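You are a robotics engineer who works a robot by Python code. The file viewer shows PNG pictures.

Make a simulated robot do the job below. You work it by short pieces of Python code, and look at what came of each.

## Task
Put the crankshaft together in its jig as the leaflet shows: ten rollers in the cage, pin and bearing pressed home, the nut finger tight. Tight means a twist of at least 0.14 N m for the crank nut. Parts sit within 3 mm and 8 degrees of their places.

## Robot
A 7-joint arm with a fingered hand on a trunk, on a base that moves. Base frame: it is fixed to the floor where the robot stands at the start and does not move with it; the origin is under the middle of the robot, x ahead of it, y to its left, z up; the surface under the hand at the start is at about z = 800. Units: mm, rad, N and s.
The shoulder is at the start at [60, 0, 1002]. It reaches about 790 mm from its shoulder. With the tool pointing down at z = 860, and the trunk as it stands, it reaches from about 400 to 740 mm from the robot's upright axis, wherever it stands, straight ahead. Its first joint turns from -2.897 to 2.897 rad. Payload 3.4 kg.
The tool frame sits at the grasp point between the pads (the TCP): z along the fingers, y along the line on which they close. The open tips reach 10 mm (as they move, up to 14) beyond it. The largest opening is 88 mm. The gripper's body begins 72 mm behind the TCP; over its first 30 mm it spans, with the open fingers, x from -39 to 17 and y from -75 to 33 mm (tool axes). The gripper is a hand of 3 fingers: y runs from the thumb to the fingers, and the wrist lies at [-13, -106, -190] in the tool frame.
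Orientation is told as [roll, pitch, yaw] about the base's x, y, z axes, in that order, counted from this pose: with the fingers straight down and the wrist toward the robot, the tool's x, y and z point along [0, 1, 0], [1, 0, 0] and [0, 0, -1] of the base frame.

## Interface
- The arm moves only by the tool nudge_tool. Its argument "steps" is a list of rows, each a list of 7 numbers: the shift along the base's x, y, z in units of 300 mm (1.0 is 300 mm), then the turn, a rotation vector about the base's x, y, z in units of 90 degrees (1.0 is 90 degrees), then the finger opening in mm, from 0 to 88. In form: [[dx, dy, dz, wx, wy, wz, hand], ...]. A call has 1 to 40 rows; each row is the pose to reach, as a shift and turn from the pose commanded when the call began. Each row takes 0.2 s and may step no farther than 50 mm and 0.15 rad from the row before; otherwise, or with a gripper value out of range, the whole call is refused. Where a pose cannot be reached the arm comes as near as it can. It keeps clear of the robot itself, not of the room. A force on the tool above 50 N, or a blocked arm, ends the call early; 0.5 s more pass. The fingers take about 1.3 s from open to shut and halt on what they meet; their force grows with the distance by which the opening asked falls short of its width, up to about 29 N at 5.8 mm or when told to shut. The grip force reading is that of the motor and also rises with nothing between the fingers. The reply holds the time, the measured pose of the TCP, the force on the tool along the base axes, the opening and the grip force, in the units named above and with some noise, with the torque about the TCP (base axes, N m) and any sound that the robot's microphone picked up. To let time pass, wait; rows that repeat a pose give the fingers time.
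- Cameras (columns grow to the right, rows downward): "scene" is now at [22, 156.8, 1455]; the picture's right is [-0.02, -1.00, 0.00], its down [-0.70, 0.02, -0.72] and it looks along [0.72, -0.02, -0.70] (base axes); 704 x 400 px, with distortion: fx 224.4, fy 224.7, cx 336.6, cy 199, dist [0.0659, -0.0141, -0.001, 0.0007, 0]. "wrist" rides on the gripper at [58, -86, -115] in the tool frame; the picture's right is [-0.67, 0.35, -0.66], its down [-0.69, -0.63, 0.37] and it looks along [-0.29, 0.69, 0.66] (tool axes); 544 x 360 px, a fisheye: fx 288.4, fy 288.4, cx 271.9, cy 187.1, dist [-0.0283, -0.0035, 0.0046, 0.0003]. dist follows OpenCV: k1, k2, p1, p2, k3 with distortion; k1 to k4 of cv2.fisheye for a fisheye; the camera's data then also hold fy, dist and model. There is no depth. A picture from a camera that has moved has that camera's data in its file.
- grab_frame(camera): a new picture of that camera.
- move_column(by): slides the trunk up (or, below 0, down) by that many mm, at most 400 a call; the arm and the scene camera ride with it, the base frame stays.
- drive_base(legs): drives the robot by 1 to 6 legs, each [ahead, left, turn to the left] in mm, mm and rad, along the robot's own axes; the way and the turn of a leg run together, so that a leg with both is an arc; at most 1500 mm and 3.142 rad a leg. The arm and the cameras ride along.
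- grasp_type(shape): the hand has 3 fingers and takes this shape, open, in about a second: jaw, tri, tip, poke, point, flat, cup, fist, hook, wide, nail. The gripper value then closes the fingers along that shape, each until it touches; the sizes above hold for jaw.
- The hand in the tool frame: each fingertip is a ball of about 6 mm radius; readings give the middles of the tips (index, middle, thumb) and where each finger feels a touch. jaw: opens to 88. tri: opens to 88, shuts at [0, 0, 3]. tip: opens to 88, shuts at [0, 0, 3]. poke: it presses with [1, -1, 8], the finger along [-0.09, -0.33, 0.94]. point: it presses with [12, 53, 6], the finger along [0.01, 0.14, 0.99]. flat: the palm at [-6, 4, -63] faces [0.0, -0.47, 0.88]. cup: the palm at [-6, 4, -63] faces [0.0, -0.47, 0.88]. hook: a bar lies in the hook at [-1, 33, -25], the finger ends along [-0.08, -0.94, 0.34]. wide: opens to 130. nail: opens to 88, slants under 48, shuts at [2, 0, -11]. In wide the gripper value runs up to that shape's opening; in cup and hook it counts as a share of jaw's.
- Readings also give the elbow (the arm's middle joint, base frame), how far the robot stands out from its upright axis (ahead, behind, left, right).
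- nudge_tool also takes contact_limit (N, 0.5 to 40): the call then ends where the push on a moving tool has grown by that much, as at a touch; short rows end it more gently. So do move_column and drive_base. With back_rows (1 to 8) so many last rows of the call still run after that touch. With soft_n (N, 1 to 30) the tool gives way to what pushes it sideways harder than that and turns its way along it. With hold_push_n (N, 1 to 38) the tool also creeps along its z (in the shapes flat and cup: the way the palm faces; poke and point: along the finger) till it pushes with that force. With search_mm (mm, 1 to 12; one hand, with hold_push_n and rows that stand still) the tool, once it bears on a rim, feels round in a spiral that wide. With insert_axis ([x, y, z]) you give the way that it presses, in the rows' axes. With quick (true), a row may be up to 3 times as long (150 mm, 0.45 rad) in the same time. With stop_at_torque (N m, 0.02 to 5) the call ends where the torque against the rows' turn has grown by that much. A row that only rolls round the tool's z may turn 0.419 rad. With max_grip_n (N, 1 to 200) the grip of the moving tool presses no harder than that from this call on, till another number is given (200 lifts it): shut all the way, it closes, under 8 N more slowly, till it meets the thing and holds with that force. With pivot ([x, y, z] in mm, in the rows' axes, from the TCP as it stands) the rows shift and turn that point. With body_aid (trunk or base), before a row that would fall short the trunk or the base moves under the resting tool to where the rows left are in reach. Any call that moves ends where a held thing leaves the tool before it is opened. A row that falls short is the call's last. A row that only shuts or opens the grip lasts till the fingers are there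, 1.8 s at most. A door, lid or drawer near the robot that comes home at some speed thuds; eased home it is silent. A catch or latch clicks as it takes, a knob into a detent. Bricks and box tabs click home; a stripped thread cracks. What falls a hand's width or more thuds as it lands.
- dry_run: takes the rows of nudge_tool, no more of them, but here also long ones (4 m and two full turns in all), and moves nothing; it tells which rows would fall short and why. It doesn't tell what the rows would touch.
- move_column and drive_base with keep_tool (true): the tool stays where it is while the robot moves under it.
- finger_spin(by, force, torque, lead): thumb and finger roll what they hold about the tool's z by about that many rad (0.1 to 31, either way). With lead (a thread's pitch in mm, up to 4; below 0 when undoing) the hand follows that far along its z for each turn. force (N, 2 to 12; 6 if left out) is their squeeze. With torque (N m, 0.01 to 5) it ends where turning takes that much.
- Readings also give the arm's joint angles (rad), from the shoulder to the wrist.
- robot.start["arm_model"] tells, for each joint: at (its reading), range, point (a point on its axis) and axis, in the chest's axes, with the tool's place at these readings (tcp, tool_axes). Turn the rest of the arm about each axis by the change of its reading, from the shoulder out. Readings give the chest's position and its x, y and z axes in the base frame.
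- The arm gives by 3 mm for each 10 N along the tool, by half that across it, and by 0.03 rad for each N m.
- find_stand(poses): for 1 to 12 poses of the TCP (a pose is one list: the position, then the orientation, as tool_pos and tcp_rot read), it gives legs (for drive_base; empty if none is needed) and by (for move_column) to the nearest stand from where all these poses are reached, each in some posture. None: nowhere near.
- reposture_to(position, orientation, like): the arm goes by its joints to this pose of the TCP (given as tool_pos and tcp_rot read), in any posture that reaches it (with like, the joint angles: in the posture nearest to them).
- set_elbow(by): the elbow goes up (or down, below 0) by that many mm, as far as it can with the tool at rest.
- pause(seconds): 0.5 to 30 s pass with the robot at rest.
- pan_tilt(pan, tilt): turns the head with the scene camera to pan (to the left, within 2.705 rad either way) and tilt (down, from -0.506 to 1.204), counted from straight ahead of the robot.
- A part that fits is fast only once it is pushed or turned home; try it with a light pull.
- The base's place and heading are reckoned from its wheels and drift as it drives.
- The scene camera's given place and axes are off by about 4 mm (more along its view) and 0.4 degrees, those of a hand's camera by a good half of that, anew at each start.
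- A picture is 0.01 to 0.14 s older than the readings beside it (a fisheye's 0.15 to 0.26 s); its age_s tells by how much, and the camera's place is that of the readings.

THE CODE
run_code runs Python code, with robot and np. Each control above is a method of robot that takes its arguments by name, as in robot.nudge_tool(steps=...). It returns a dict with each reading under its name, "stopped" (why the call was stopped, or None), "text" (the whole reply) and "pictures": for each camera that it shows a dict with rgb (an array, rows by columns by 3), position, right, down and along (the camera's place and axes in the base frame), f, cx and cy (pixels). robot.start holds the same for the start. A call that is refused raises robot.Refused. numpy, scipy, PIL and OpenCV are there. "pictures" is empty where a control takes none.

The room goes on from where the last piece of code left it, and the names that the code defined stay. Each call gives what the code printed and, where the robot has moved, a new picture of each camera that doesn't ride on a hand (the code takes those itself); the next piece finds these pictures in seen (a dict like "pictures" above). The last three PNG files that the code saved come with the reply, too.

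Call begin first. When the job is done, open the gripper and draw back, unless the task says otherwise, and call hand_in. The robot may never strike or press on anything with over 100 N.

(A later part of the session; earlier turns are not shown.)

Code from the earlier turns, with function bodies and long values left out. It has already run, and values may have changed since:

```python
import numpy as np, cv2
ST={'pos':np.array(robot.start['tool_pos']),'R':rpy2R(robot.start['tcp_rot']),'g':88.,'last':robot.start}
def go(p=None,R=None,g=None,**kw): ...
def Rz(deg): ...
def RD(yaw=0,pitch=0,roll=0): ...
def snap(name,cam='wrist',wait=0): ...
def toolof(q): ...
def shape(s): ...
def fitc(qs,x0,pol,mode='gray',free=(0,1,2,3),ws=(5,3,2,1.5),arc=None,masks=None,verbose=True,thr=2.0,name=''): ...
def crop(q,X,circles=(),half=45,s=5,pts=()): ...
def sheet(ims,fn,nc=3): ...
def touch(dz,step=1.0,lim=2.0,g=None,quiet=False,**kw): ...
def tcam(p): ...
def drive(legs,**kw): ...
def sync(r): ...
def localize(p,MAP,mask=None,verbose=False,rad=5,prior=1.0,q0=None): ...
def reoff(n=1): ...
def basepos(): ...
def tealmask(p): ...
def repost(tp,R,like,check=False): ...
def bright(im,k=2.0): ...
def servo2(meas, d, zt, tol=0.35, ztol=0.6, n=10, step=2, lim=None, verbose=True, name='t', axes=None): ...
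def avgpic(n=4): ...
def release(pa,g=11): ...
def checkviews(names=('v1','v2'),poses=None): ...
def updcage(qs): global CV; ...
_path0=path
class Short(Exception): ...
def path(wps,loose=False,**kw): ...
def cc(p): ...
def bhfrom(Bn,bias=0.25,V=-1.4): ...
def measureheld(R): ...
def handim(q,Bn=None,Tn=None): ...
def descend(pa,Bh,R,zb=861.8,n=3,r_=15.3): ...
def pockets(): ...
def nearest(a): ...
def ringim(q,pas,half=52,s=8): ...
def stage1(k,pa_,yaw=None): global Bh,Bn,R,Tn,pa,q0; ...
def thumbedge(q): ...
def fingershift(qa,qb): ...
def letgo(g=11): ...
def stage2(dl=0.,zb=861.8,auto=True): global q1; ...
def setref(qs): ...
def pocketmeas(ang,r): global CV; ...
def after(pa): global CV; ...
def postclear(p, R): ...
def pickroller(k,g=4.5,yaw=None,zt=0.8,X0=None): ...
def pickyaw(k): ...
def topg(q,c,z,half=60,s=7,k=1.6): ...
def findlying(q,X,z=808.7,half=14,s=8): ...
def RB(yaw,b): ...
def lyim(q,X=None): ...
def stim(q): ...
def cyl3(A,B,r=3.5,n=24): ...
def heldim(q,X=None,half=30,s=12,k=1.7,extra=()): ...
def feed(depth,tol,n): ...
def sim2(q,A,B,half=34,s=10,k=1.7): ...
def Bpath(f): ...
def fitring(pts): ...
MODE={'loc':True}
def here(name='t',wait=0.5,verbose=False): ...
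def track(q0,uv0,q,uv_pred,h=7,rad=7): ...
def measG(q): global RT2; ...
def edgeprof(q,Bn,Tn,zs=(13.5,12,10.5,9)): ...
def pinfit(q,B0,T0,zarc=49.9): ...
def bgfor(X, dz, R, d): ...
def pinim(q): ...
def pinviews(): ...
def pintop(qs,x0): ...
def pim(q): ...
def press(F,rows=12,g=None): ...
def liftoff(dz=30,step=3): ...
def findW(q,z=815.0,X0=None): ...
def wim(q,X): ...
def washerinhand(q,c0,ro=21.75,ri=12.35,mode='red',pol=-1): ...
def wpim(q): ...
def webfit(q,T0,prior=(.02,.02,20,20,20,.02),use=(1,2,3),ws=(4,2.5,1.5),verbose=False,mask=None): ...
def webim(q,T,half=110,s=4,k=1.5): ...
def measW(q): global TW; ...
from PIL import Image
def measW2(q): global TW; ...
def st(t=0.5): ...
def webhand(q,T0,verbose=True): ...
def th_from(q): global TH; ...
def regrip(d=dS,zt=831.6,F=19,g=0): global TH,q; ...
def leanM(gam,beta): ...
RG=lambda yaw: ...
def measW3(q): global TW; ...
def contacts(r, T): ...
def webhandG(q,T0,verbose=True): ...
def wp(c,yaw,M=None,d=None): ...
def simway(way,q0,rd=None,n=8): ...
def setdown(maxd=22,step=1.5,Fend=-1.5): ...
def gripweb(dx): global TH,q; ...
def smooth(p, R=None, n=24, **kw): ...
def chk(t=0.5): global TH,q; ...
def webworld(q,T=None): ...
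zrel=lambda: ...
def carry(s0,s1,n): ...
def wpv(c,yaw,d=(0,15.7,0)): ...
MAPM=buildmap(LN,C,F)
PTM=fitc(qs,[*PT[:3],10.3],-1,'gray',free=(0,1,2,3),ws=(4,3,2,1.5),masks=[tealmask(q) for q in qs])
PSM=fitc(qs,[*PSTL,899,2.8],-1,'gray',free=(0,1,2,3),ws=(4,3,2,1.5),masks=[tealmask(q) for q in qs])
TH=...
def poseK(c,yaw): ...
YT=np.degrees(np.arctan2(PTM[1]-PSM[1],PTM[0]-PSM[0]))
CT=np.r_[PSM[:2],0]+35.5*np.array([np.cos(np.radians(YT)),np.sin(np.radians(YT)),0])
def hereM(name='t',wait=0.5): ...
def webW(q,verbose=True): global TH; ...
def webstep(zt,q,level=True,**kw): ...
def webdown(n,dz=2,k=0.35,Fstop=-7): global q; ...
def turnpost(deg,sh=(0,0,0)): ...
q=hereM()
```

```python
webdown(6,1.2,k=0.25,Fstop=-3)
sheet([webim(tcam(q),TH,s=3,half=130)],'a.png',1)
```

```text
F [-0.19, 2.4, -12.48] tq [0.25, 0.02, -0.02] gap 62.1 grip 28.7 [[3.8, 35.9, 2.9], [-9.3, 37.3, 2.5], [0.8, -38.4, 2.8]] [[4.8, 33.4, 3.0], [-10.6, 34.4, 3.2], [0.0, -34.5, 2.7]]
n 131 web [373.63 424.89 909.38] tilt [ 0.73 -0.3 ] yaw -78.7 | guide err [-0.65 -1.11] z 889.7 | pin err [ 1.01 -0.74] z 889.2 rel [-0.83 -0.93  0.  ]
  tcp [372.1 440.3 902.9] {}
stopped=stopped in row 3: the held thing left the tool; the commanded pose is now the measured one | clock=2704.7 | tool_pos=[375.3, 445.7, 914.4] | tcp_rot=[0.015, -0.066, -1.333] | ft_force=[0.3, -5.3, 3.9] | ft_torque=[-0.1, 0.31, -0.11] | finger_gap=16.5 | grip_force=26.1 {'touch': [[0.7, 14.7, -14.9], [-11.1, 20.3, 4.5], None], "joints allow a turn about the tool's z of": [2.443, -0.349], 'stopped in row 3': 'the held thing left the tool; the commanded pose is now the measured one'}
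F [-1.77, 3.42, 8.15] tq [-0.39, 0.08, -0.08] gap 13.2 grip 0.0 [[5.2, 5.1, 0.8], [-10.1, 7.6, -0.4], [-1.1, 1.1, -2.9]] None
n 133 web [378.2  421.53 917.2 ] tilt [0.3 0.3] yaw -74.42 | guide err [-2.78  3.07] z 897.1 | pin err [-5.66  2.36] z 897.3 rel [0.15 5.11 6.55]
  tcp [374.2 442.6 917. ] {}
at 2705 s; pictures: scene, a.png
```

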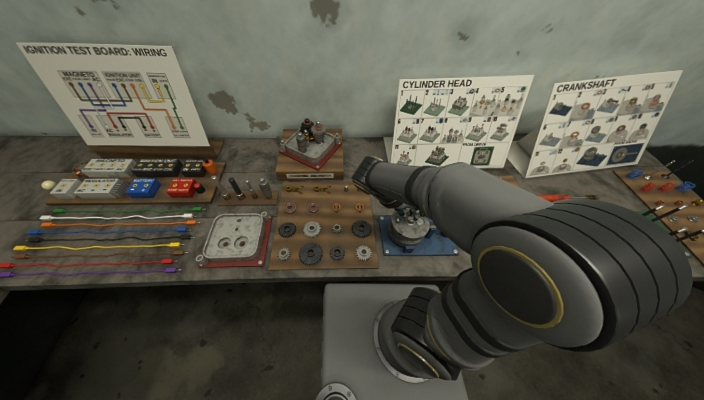

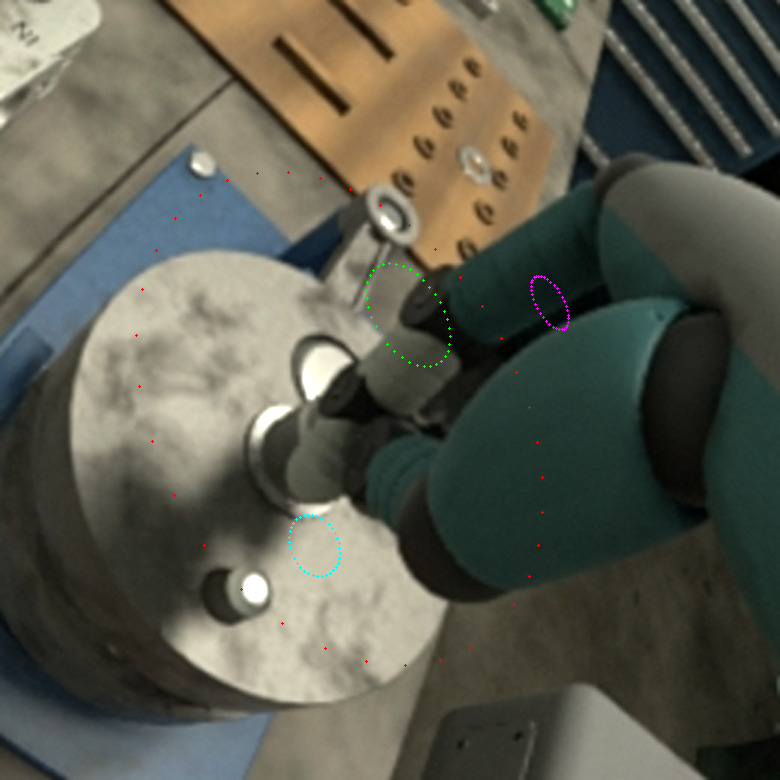

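```python
print({k:v for k,v in ST['last'].items() if k in('heard','touch')})
r=_path0([(None,None,60)],hold=2,quiet=True);r=st();print(r['tool_pos'],r['tcp_rot'])
r=_path0([(ST['pos']+[0,0,45],None,None)],step=4,quiet=True);r=st();sync(r);print(r['tool_pos'],r['tcp_rot'],r['joint angles'])
go(None,RD(-75),quiet=True,astep=0.03)
q=hereM('w8');T8=webfit(q,(Rz(YT),np.r_[CT[:2],890]),prior=(.02,.02,.02,.05,.05,.02),use=(0,1,2,3),ws=(6,4,2.5,1.5),verbose=True)
sheet([webim(q,T8,s=4,half=110,k=1.2)],'a.png',1)
```

```text
{}
F [-0.32, 0.11, 0.05] tq [0.0, 0.01, 0.03] gap 63.0 grip 0.1 [[4.7, 36.8, 4.3], [-8.7, 36.4, 3.5], [0.0, -36.9, 2.9]] None
[375.1, 446.1, 910.3] [0.013, -0.061, -1.334]
F [0.21, -0.5, -0.07] tq [-0.01, -0.02, -0.01] gap 63.0 grip 0.0 [[4.7, 36.8, 4.3], [-8.7, 36.4, 3.5], [0.0, -36.9, 2.9]] None
[372.4, 446.1, 954.3] [0.013, -0.061, -1.334] [-0.88, -0.202, -0.524, 2.299, -0.773, 1.386, 2.232]
pose t [375.329 424.026 889.271] rot deg [ -0.184  -0.033 -75.305] [53, 50, 50, 63] 0.13
at 2716 s; pictures: scene, a.png
```

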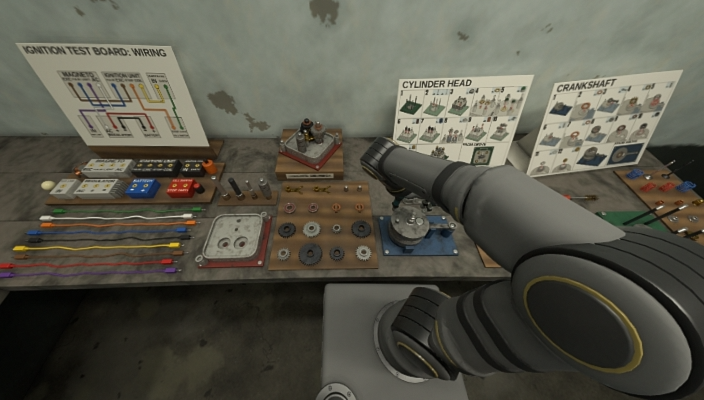

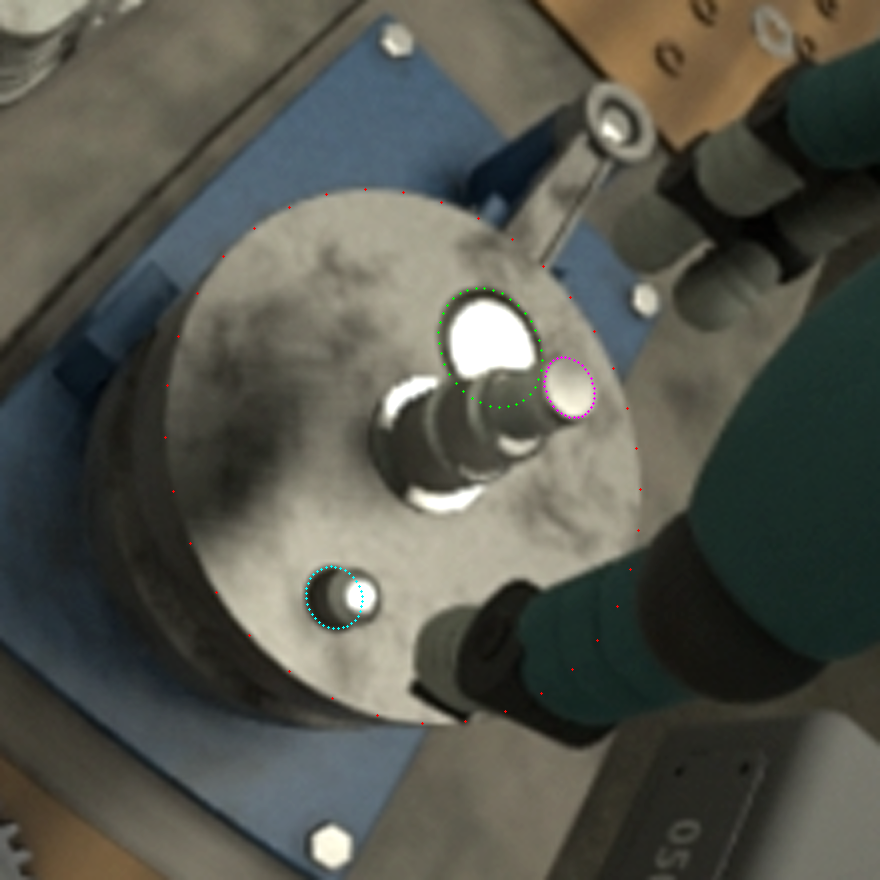

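```python
qs=[q]
for i,o in enumerate([(35,15,0),(25,-35,0),(-10,-25,0)]):
    go(np.array([372,442,958])+o,RD(-75),step=10,quiet=True);qs.append(hereM('w8%d'%i))
for q_ in qs:
    T=webfit(q_,T8,prior=(.02,.02,.02,.05,.05,.02),use=(0,1,2,3),ws=(3,2.5,1.5),verbose=True)
mk=[tealmask(q_) for q_ in qs]
a1=fitc(qs,[*(T8[1]+T8[0]@[26.9,0,-0.4]),10],-1,'gray',free=(0,1,2),ws=(3,2,1.5),masks=mk,name='pin')
a2=fitc(qs,PSM,-1,'gray',free=(0,1,2),ws=(3,2,1.5),masks=mk,name='post')
a3=fitc(qs,[*T8[1][:2],933,4.9],-1,'gray',free=(0,1,2),ws=(3,2,1.5),masks=mk,name='shaft top')
print(PTM,PSM)
sheet([bright(crop(q_,T8[1],circles=[a1,a2,a3,(374.4,424.1,849,51.5),PTM],half=100,s=4),1.2) for q_ in qs],'a.png',2)
```

```text
pose t [375.33  424.024 889.283] rot deg [ -0.205  -0.036 -75.316] [53, 50, 50, 63] 0.13
pose t [374.958 424.014 889.158] rot deg [ -0.746   0.062 -74.177] [48, 57, 23, 0] 0.16
pose t [375.57  424.185 889.553] rot deg [  0.374  -0.08  -75.275] [33, 60, 50, 0] 0.14
pose t [375.311 423.917 888.973] rot deg [ -0.56    0.344 -75.361] [61, 48, 51, 11] 0.14
pin [381.652 397.482 888.45   10.   ] n 246 med 0.23
post [365.71  458.599 898.578   2.574] n 210 med 0.24
shaft top [372.897 416.225 923.486   4.9  ] n 92 med 0.26
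[379.662 397.876 888.77    9.882] [365.772 458.693 899.165   2.574]
at 2722 s; pictures: scene, a.png
```

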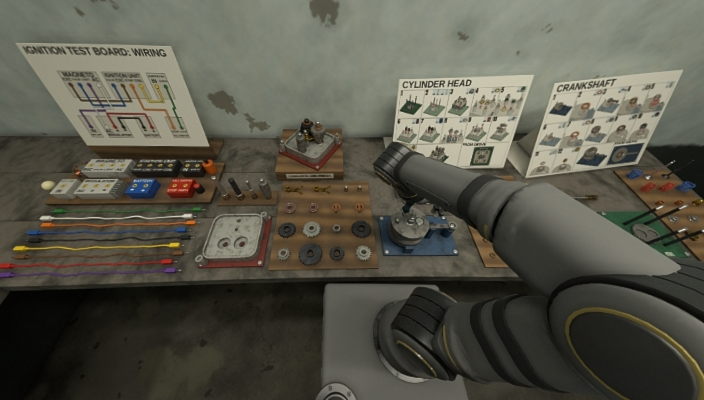

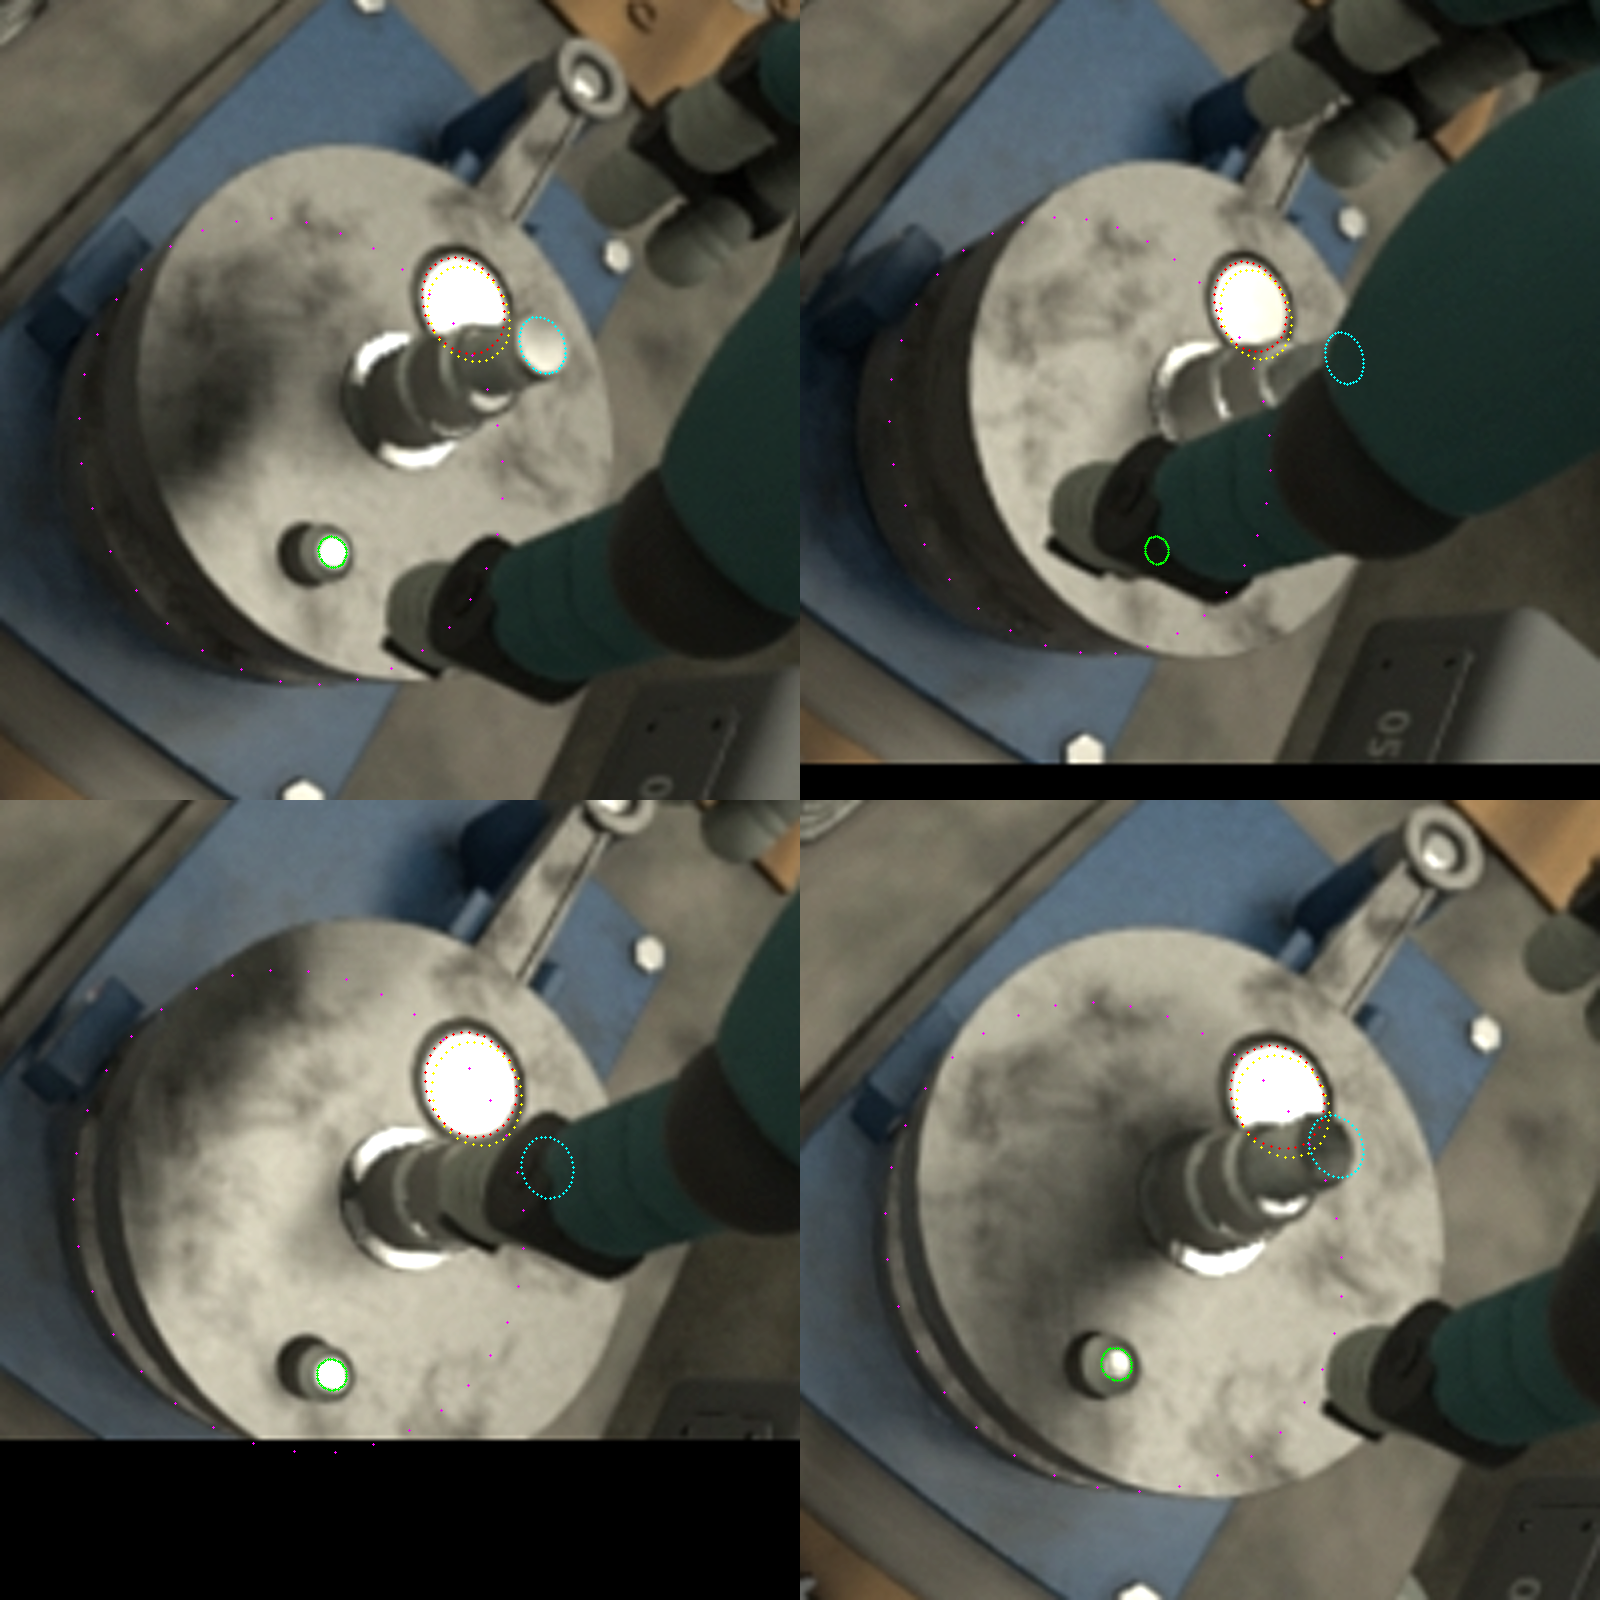

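```python
go([400,440,1030],RD(-60),step=20,quiet=True)
go([440,450,1040],RD(12),step=20,astep=0.08,quiet=True);print(ST['last']['joint angles'])
b=basepos();drive([[30-b[0],175-b[1],0]])
go([385,400,1000],RD(30),step=25,astep=0.08,quiet=True);print(ST['last']['joint angles'])
q=reoff();print(basepos());MODE['loc']=True
q=here('t',verbose=True)
T8=webfit(q,T8,prior=(.02,.02,.02,.05,.05,.02),use=(0,1,2,3),ws=(4,2.5,1.5),verbose=True)
Image.fromarray(bright(q['rgb'],1.2)).resize((1088,720),Image.LANCZOS).save('b.png')
```

```text
[-1.169, -0.846, -0.881, 2.178, -0.953, 1.025, 0.585]
stopped=None | clock=2729.2 | tool_pos=[388.2, 229.8, 1041.6] | tcp_rot=[0.001, 0.003, 0.213] | ft_force=[0.0, 0.3, -0.5] | ft_torque=[0.02, 0.01, 0.02] | finger_gap=63.0 | grip_force=0.2 
base a,b,h [ 26.096 171.378  12.499]
[-1.66, -0.494, -1.121, 2.114, -0.846, 0.723, 0.648]
loc 213 [-1.575 -2.54  -1.775  0.507  1.831 -0.927] 0.21
loc 223 [ 0.307  0.125  0.249 -0.098 -0.157  0.063] 0.18
OFF yaw mrad -3.4 shift at tool [ 1.575 -2.919 -0.608]
[ 26.974 173.311  12.411]
loc 229 [-1.104 -1.569  0.165 -0.186 -0.057 -0.591] 0.18
pose t [375.396 423.862 889.001] rot deg [  0.602   0.235 -75.371] [66, 72, 52, 72] 0.14
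at 2732 s; pictures: scene, b.png
```

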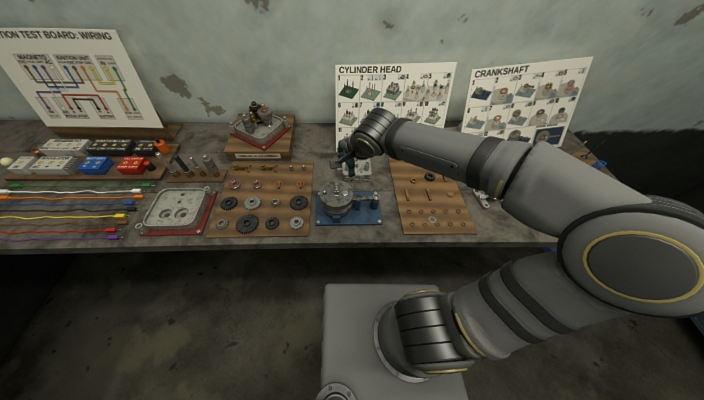

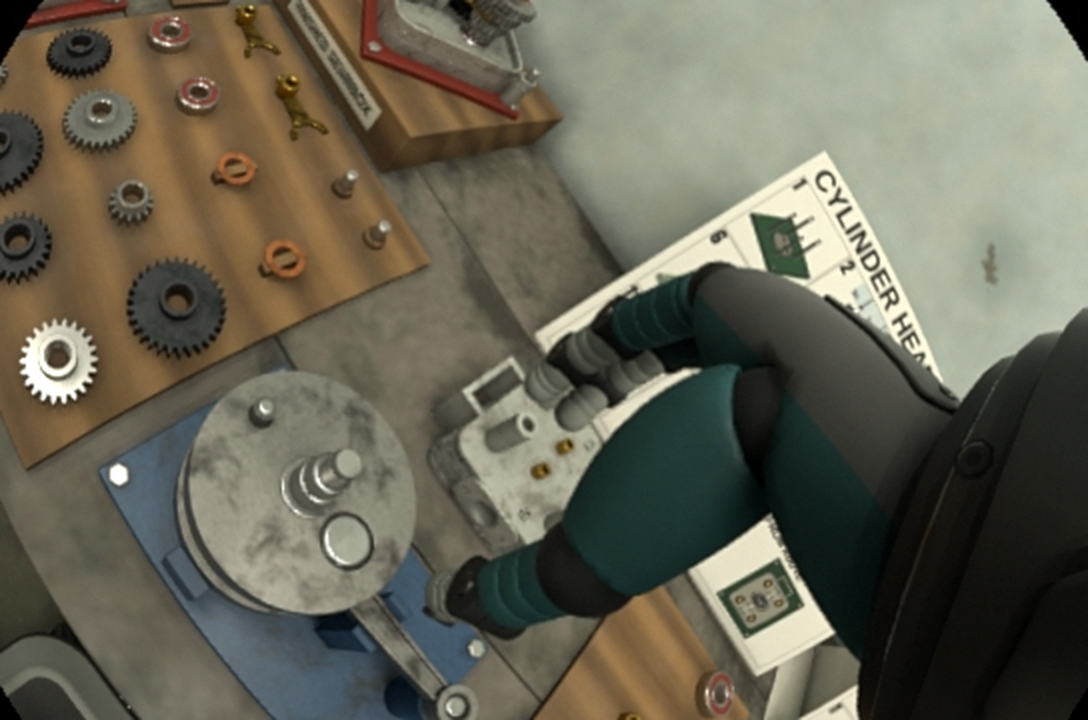

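```python
go([480,300,1060],RD(5),step=25,astep=0.08,quiet=True)
repost([490,260,1060],RD(5),[0.0,0.1,0.0,1.75,0.0,0.75,0.0])
shape('tip');go(None,None,0,hold=2,max_grip_n=10,quiet=True)
Pp=T8[1]+T8[0]@[44.5,0,0];print(Pp)
go(np.r_[Pp[:2],960],RD(15),step=25,astep=0.08,quiet=True);print(ST['last']['joint angles'])
q,X,e,ok=servo2(lambda q:Pp,np.zeros(3),908,tol=0.8,ztol=1.5,n=4,step=6,lim=3)
r=touch(16,step=1,lim=3);st();q=here('t');print(toolof(q)[0])
sheet([bright(crop(q,Pp,half=110,s=4),1.3)],'a.png',1)
```

```text
q1 [ 0.039 -0.013 -0.037  1.76  -0.05   0.75   0.081] 0.01 zmin 1060.0001012449393 a max 534.5510918708126
stopped=None | clock=2737.1 | tool_pos=[489.7, 264.0, 1060.8] | tcp_rot=[0.0, -0.001, 0.086] | ft_force=[-0.2, -0.7, 1.2] | ft_torque=[0.01, -0.02, -0.01] | finger_gap=63.0 | grip_force=0.1 
[-0.312, -0.01, -0.387, 1.756, -0.058, 0.752, 0.087]
[386.635 380.807 888.601]
[-0.414, -0.143, -0.059, 2.232, -0.447, 0.466, 0.649]
  err [  2.35  -0.73 -50.75];  err [-1.47  1.56  0.23];  err [-0.33  0.67 -0.43]; ok
stopped=stopped in row 16: the force on the tool changed by as much as was asked; the commanded pose now lies on the row's line, as far along as the tool got | clock=2753.5 | tool_pos=[385.7, 384.9, 896.3] | tcp_rot=[-0.002, -0.006, 0.265] | ft_force=[0.4, 1.7, 4.0] | ft_torque=[-0.15, 0.06, 0.0] | finger_gap=0.1 | grip_force=10.1 {"joints allow a turn about the tool's z of": [3.316, 0.0], 'stopped in row 16': "the force on the tool changed by as much as was asked; the commanded pose now lies on the row's line, as far along as the tool got"}
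stopped=stopped in row 16: the force on the tool changed by as much as was asked; the commanded pose now lies on the row's line, as far along as the tool got | clock=2753.5 | tool_pos=[385.7, 384.9, 896.3] | tcp_rot=[-0.002, -0.006, 0.265] | ft_force=[0.4, 1.7, 4.0] | ft_torque=[-0.15, 0.06, 0.0] | finger_gap=0.1 | grip_force=10.1 {"joints allow a turn about the tool's z of": [3.316, 0.0], 'stopped in row 16': "the force on the tool changed by as much as was asked; the commanded pose now lies on the row's line, as far along as the tool got"}
F [-1.1, 2.48, 10.02] tq [-0.15, 0.17, 0.0] gap 0.1 grip 9.7 [[1.1, 2.2, 2.9], [-7.7, -3.3, -40.0], [-1.2, -4.0, 2.3]] None
[387.017 379.842 895.79 ]
at 2755 s; pictures: scene, a.png
```

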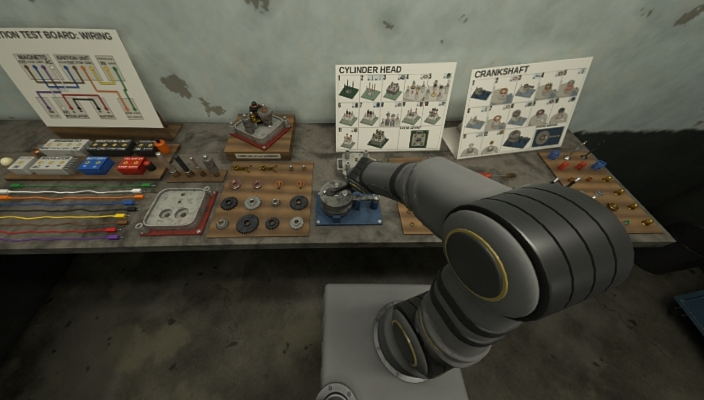

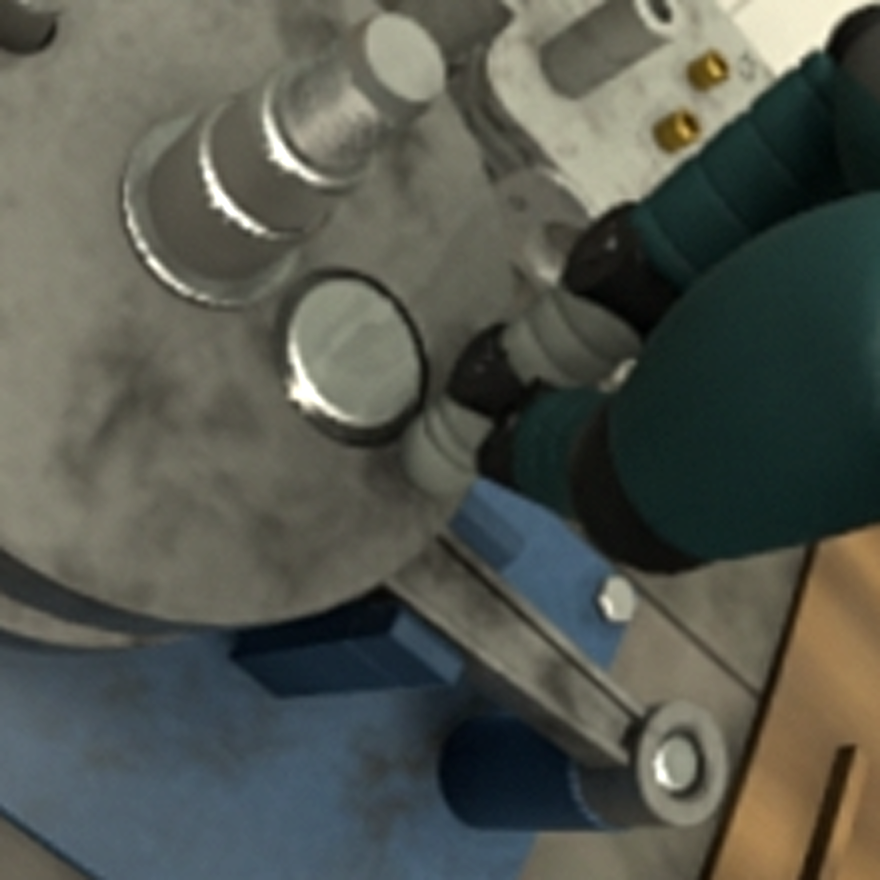

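```python
for Fp in(18,27):
    q,t=press(Fp,rows=8)
    webfit(q,T8,prior=(.02,.02,.02,.05,.05,.02),use=(0,1,2,3),ws=(3,2.5,1.5),verbose=True)
    if np.hypot(*(t-Pp)[:2])>3.5:break
liftoff(60,step=4)
go(None,RD(15),60,quiet=True)
q=here('t');T8=webfit(q,T8,prior=(.02,.02,.02,.05,.05,.02),use=(0,1,2,3),ws=(3,2.5,1.5),verbose=True)
sheet([webim(q,T8,s=4,half=110,k=1.2)],'a.png',1)
```

```text
18 tcp [387.6 380.7 898.3] force [1.45, 2.24, 15.83] tq [0.86, -0.6, -0.01] touch [None, None, [1.1, -7.7, 9.2]] tips [1.8, 2.3, 3.0] [-0.7, -4.8, 2.8] {}
pose t [373.868 423.234 889.147] rot deg [  1.509  -0.157 -77.842] [58, 69, 60, 72] 0.2
stopped=stopped in row 3: the force on the tool passed its limit at 61 N (the readings are from after the stop); the commanded pose is now the measured one | clock=2763.7 | tool_pos=[387.1, 385.8, 895.9] | tcp_rot=[0.003, -0.001, 0.273] | ft_force=[1.3, 2.2, 1.7] | ft_torque=[-0.21, 0.09, -0.04] | finger_gap=0.1 | grip_force=9.6 {'mean force': [-1.28, 3.61, 17.39], "joints allow a turn about the tool's z of": [3.142, 0.0], 'stops so far': '1, the hardest at 61 N', 'stopped in row 3': 'the force on the tool passed its limit at 61 N (the readings are from after the stop); the commanded pose is now the measured one'}
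27 tcp [387.8 382.6 897.7] force [0.06, 1.44, 6.24] tq [-0.31, 0.27, -0.04] touch [[1.6, 3.5, 7.1], None, [-0.1, -5.1, 7.3]] tips [1.9, 1.9, 2.7] [-1.2, -4.1, 2.2] {}
pose t [374.745 423.321 888.871] rot deg [  1.117   0.179 -76.057] [54, 71, 58, 72] 0.2
after lift [387.4, 387.1, 955.6] [0.02, -0.08, -0.02]
pose t [374.434 423.352 889.255] rot deg [  0.791   0.06  -76.458] [57, 72, 50, 72] 0.12
at 2771 s; hardest force stop 61 N; pictures: scene, a.png
```

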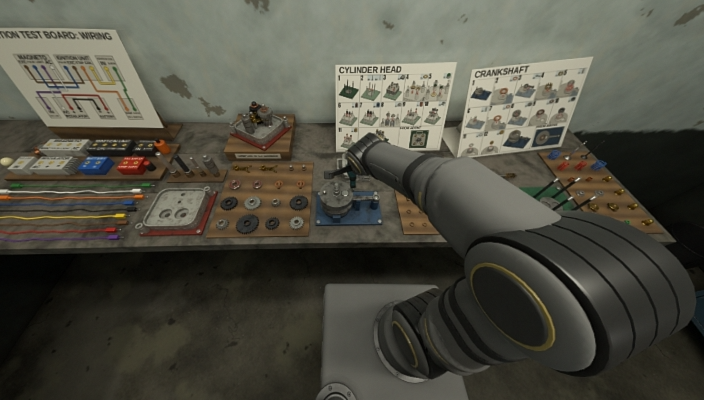

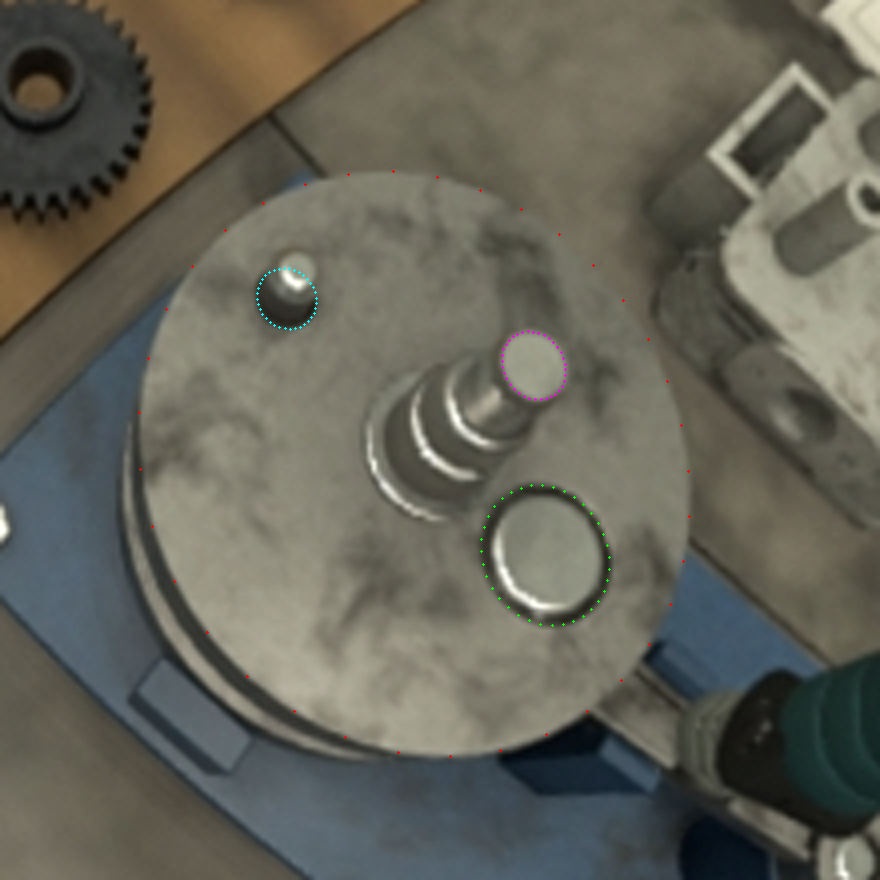

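View L3.png

```text
The path L3.png is not an absolute path, it should start with `/`. Maybe you meant /L3.png?
```

```python
import os
print(os.getcwd())
ims=[Image.open('L%d.png'%i) for i in range(1,7)];print([i.size for i in ims])
for k,idx in enumerate(((0,1),(2,3),(4,5))):
    W_=max(ims[i].size[0] for i in idx);Hh=sum(ims[i].size[1] for i in idx);S_=Image.new('RGB',(W_,Hh));y=0
    for i in idx:S_.paste(ims[i],(0,y));y+=ims[i].size[1]
    S_.resize((int(W_*0.85),int(Hh*0.85)),Image.LANCZOS).save('lf%d.png'%k)
```

```text
/workdir/runs/start0
[(1320, 900), (1320, 900), (1320, 900), (1210, 935), (1210, 935), (1210, 935)]
at 2771 s; pictures: lf0.png, lf1.png, lf2.png
```

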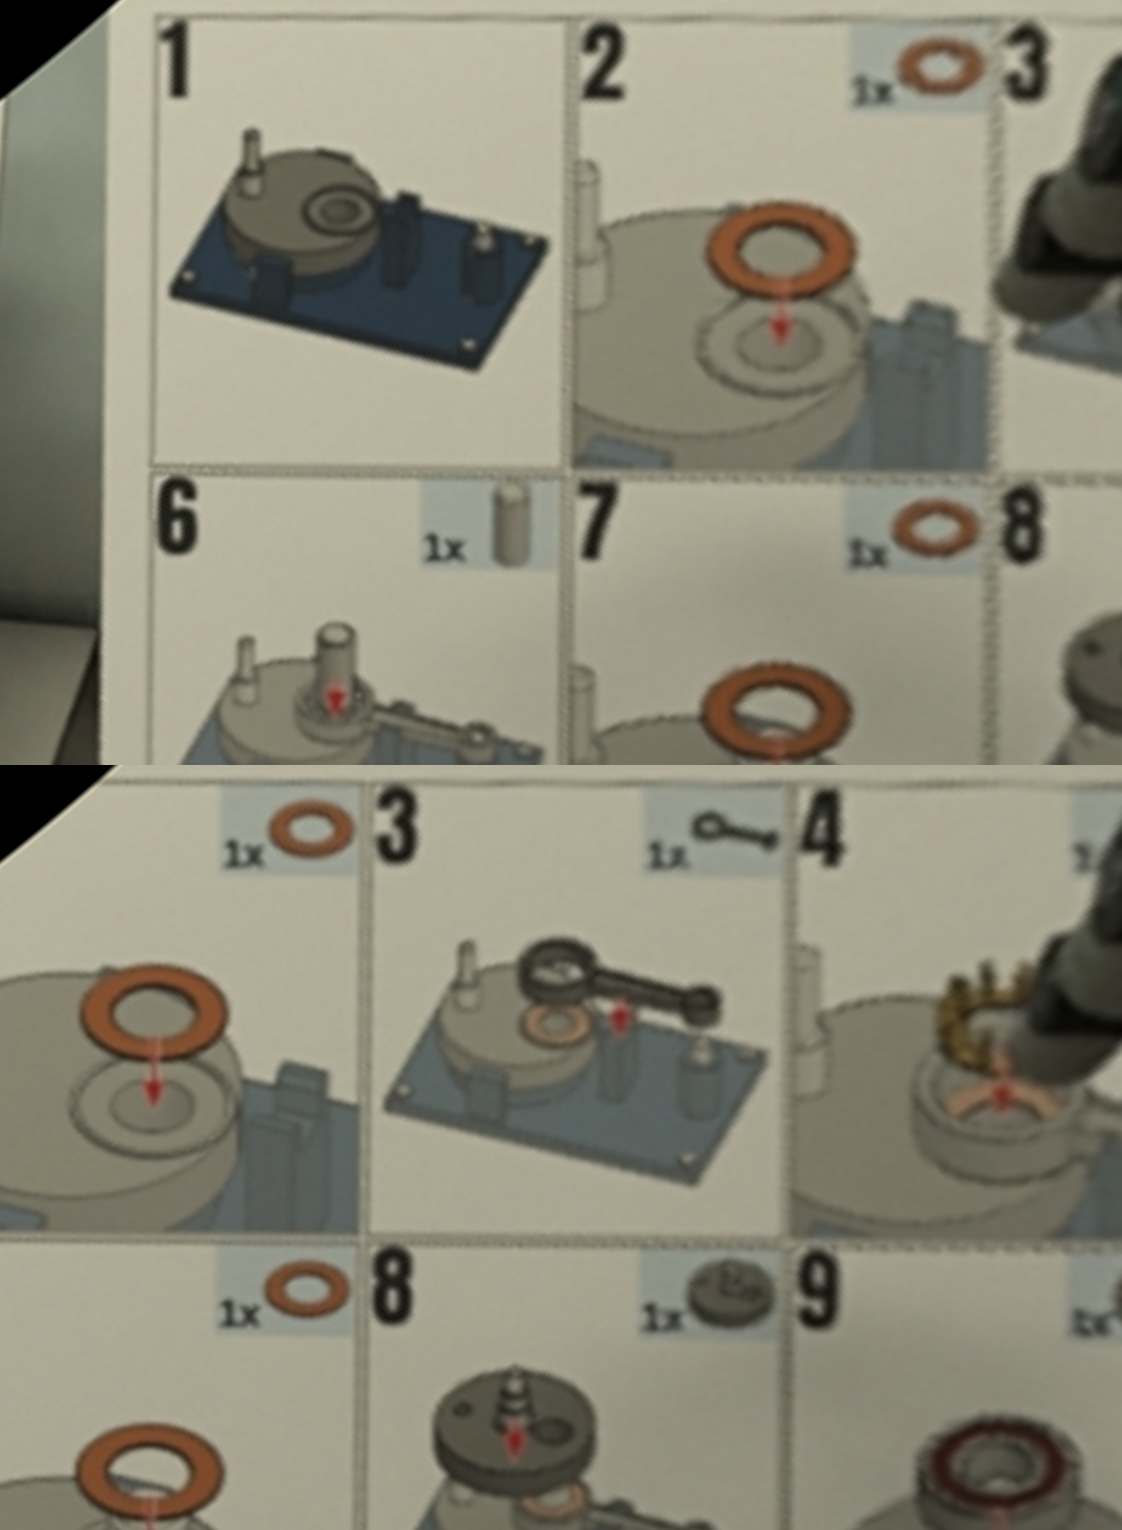

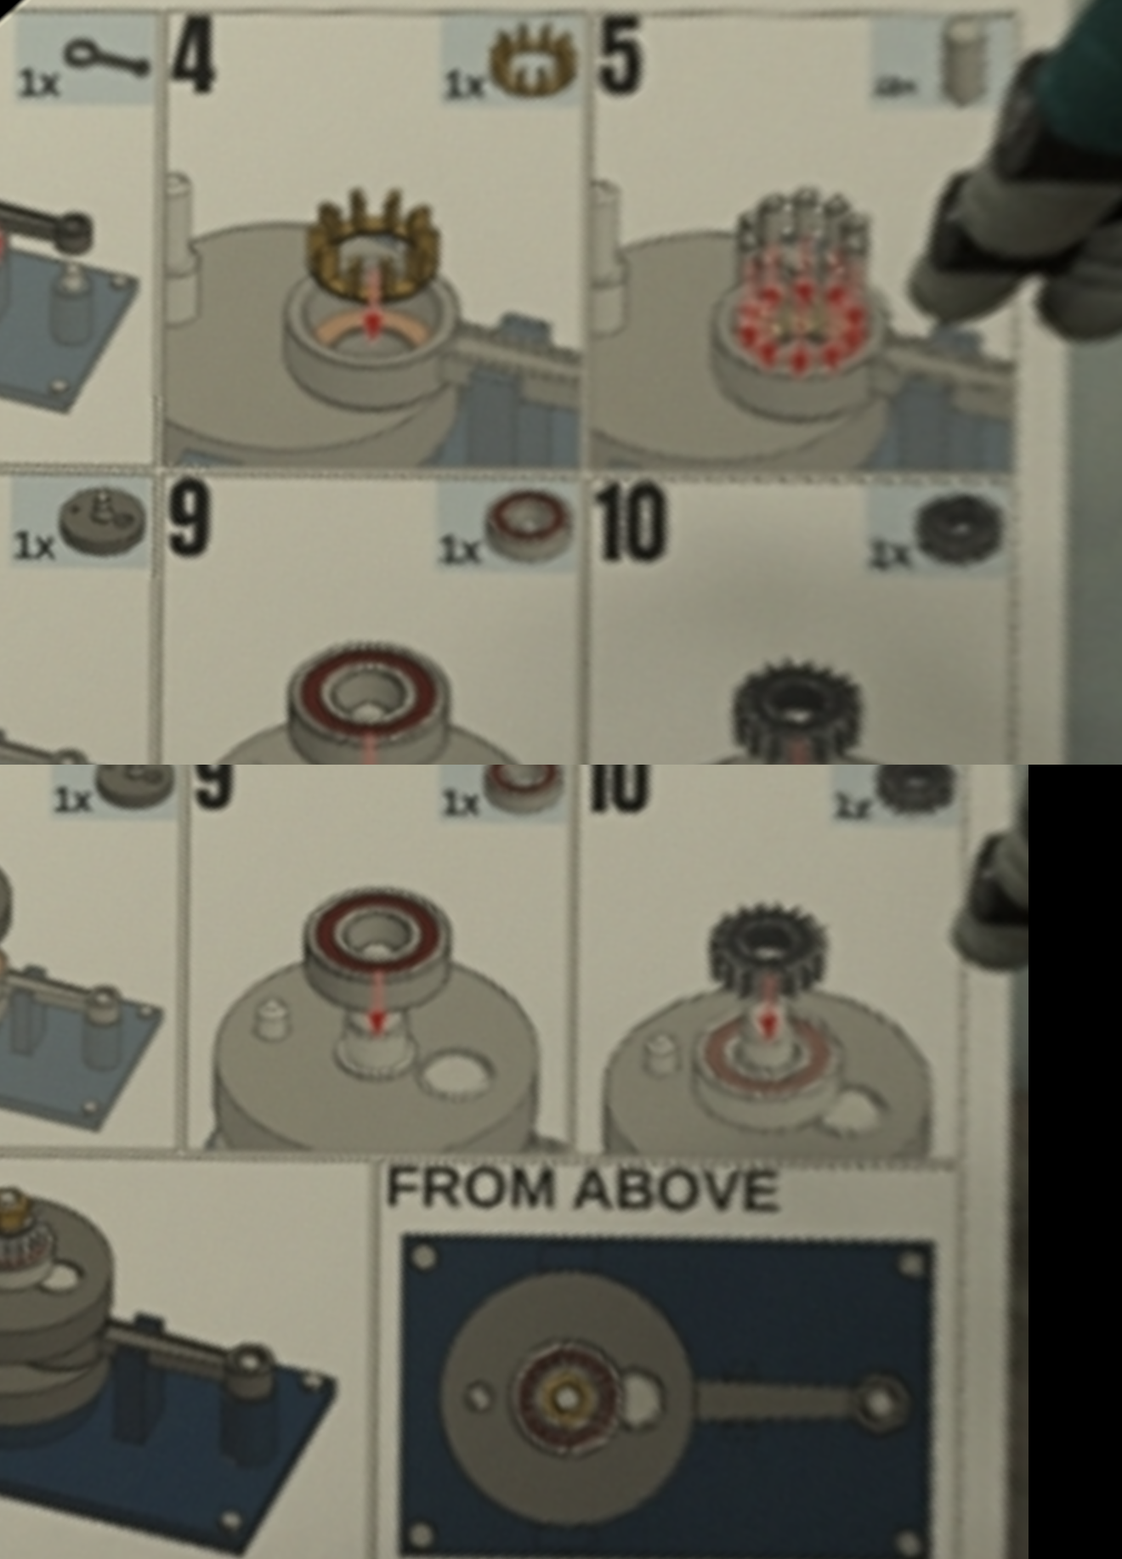

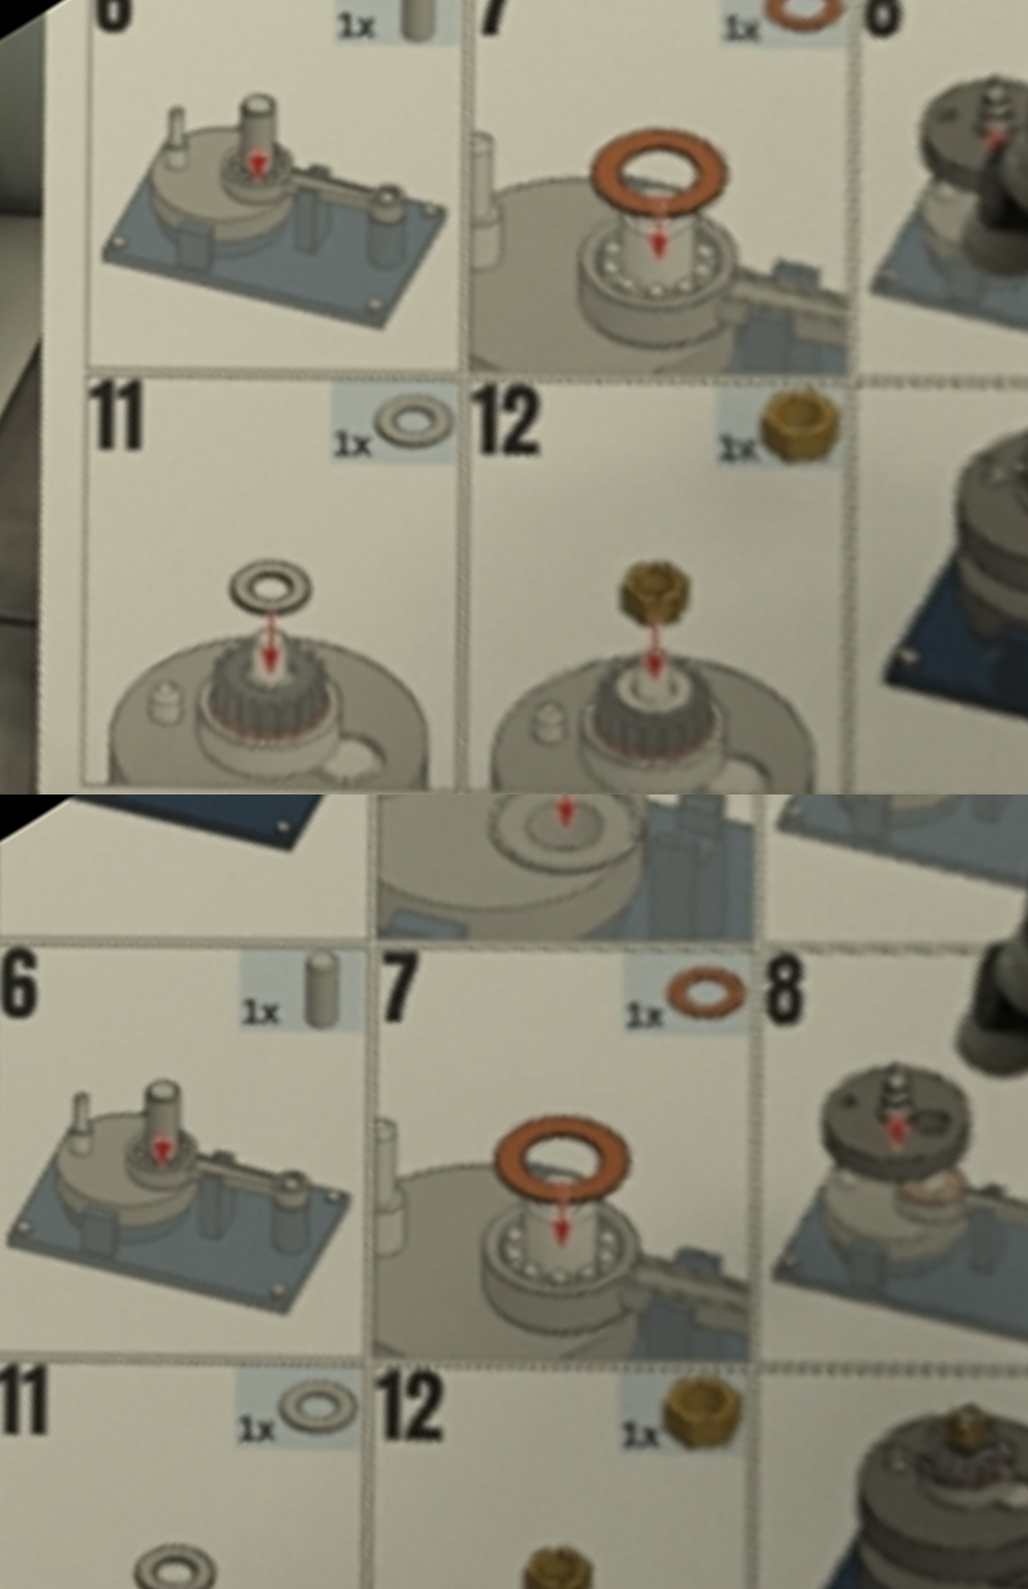

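```python
shape('tri');go(None,None,60,hold=1,quiet=True)
go([430,380,1000],RD(12),step=25,quiet=True);go([600,160,980],RD(12),step=25,quiet=True);print(ST['last']['joint angles'])
BR=np.array([655.3,122.1,819.2]);qs=[]
for i,o in enumerate([(-35,-20,90),(0,25,75),(0,0,60)]):
    go(BR+o,RD(12),step=15,quiet=True);qs.append(here('br%d'%i,verbose=True))
print(ST['last']['joint angles'])
mk=[tealmask(q) for q in qs]
c1=fitc(qs,[*BR,20.3],-1,'red',ws=(5,3,2,1.5),masks=mk,name='seal out');c2=fitc(qs,[*c1[:3],13.7],1,'red',ws=(3,2,1.5),masks=mk,name='seal in')
c3=fitc(qs,[*c1[:3],23.5],1,'red',free=(0,1,3),ws=(2,1.5),masks=mk,name='outer',arc=lambda d:abs(d)>80);c4=fitc(qs,[*c1[:3],10],1,'gray',ws=(3,2,1.5),masks=mk,name='bore')
sheet([bright(crop(q,BR,circles=[c1,c2,c3,c4],half=55,s=5),1.3) for q in qs],'a.png',3)
```

```text
[0.211, 0.485, -0.216, 1.381, 0.49, 0.723, -0.644]
loc 495 [ 0.955  0.885  2.517 -0.457 -0.344  0.211] 0.16
loc 457 [ 1.52   0.95   5.116 -0.717 -0.661  0.044] 0.21
loc 373 [ 1.667  0.555  3.55  -0.73  -1.22   0.043] 0.22
[0.342, 0.845, -0.134, 1.131, 0.586, 0.634, -0.777]
seal out [654.904 122.048 819.641  19.56 ] n 196 med 0.12
seal in [655.059 121.959 819.452  14.337] n 194 med 0.12
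outer [654.917 122.033 819.641  23.27 ] n 80 med 0.13
bore [655.721 121.724 818.037  10.32 ] n 196 med 0.13
at 2784 s; pictures: scene, a.png
```

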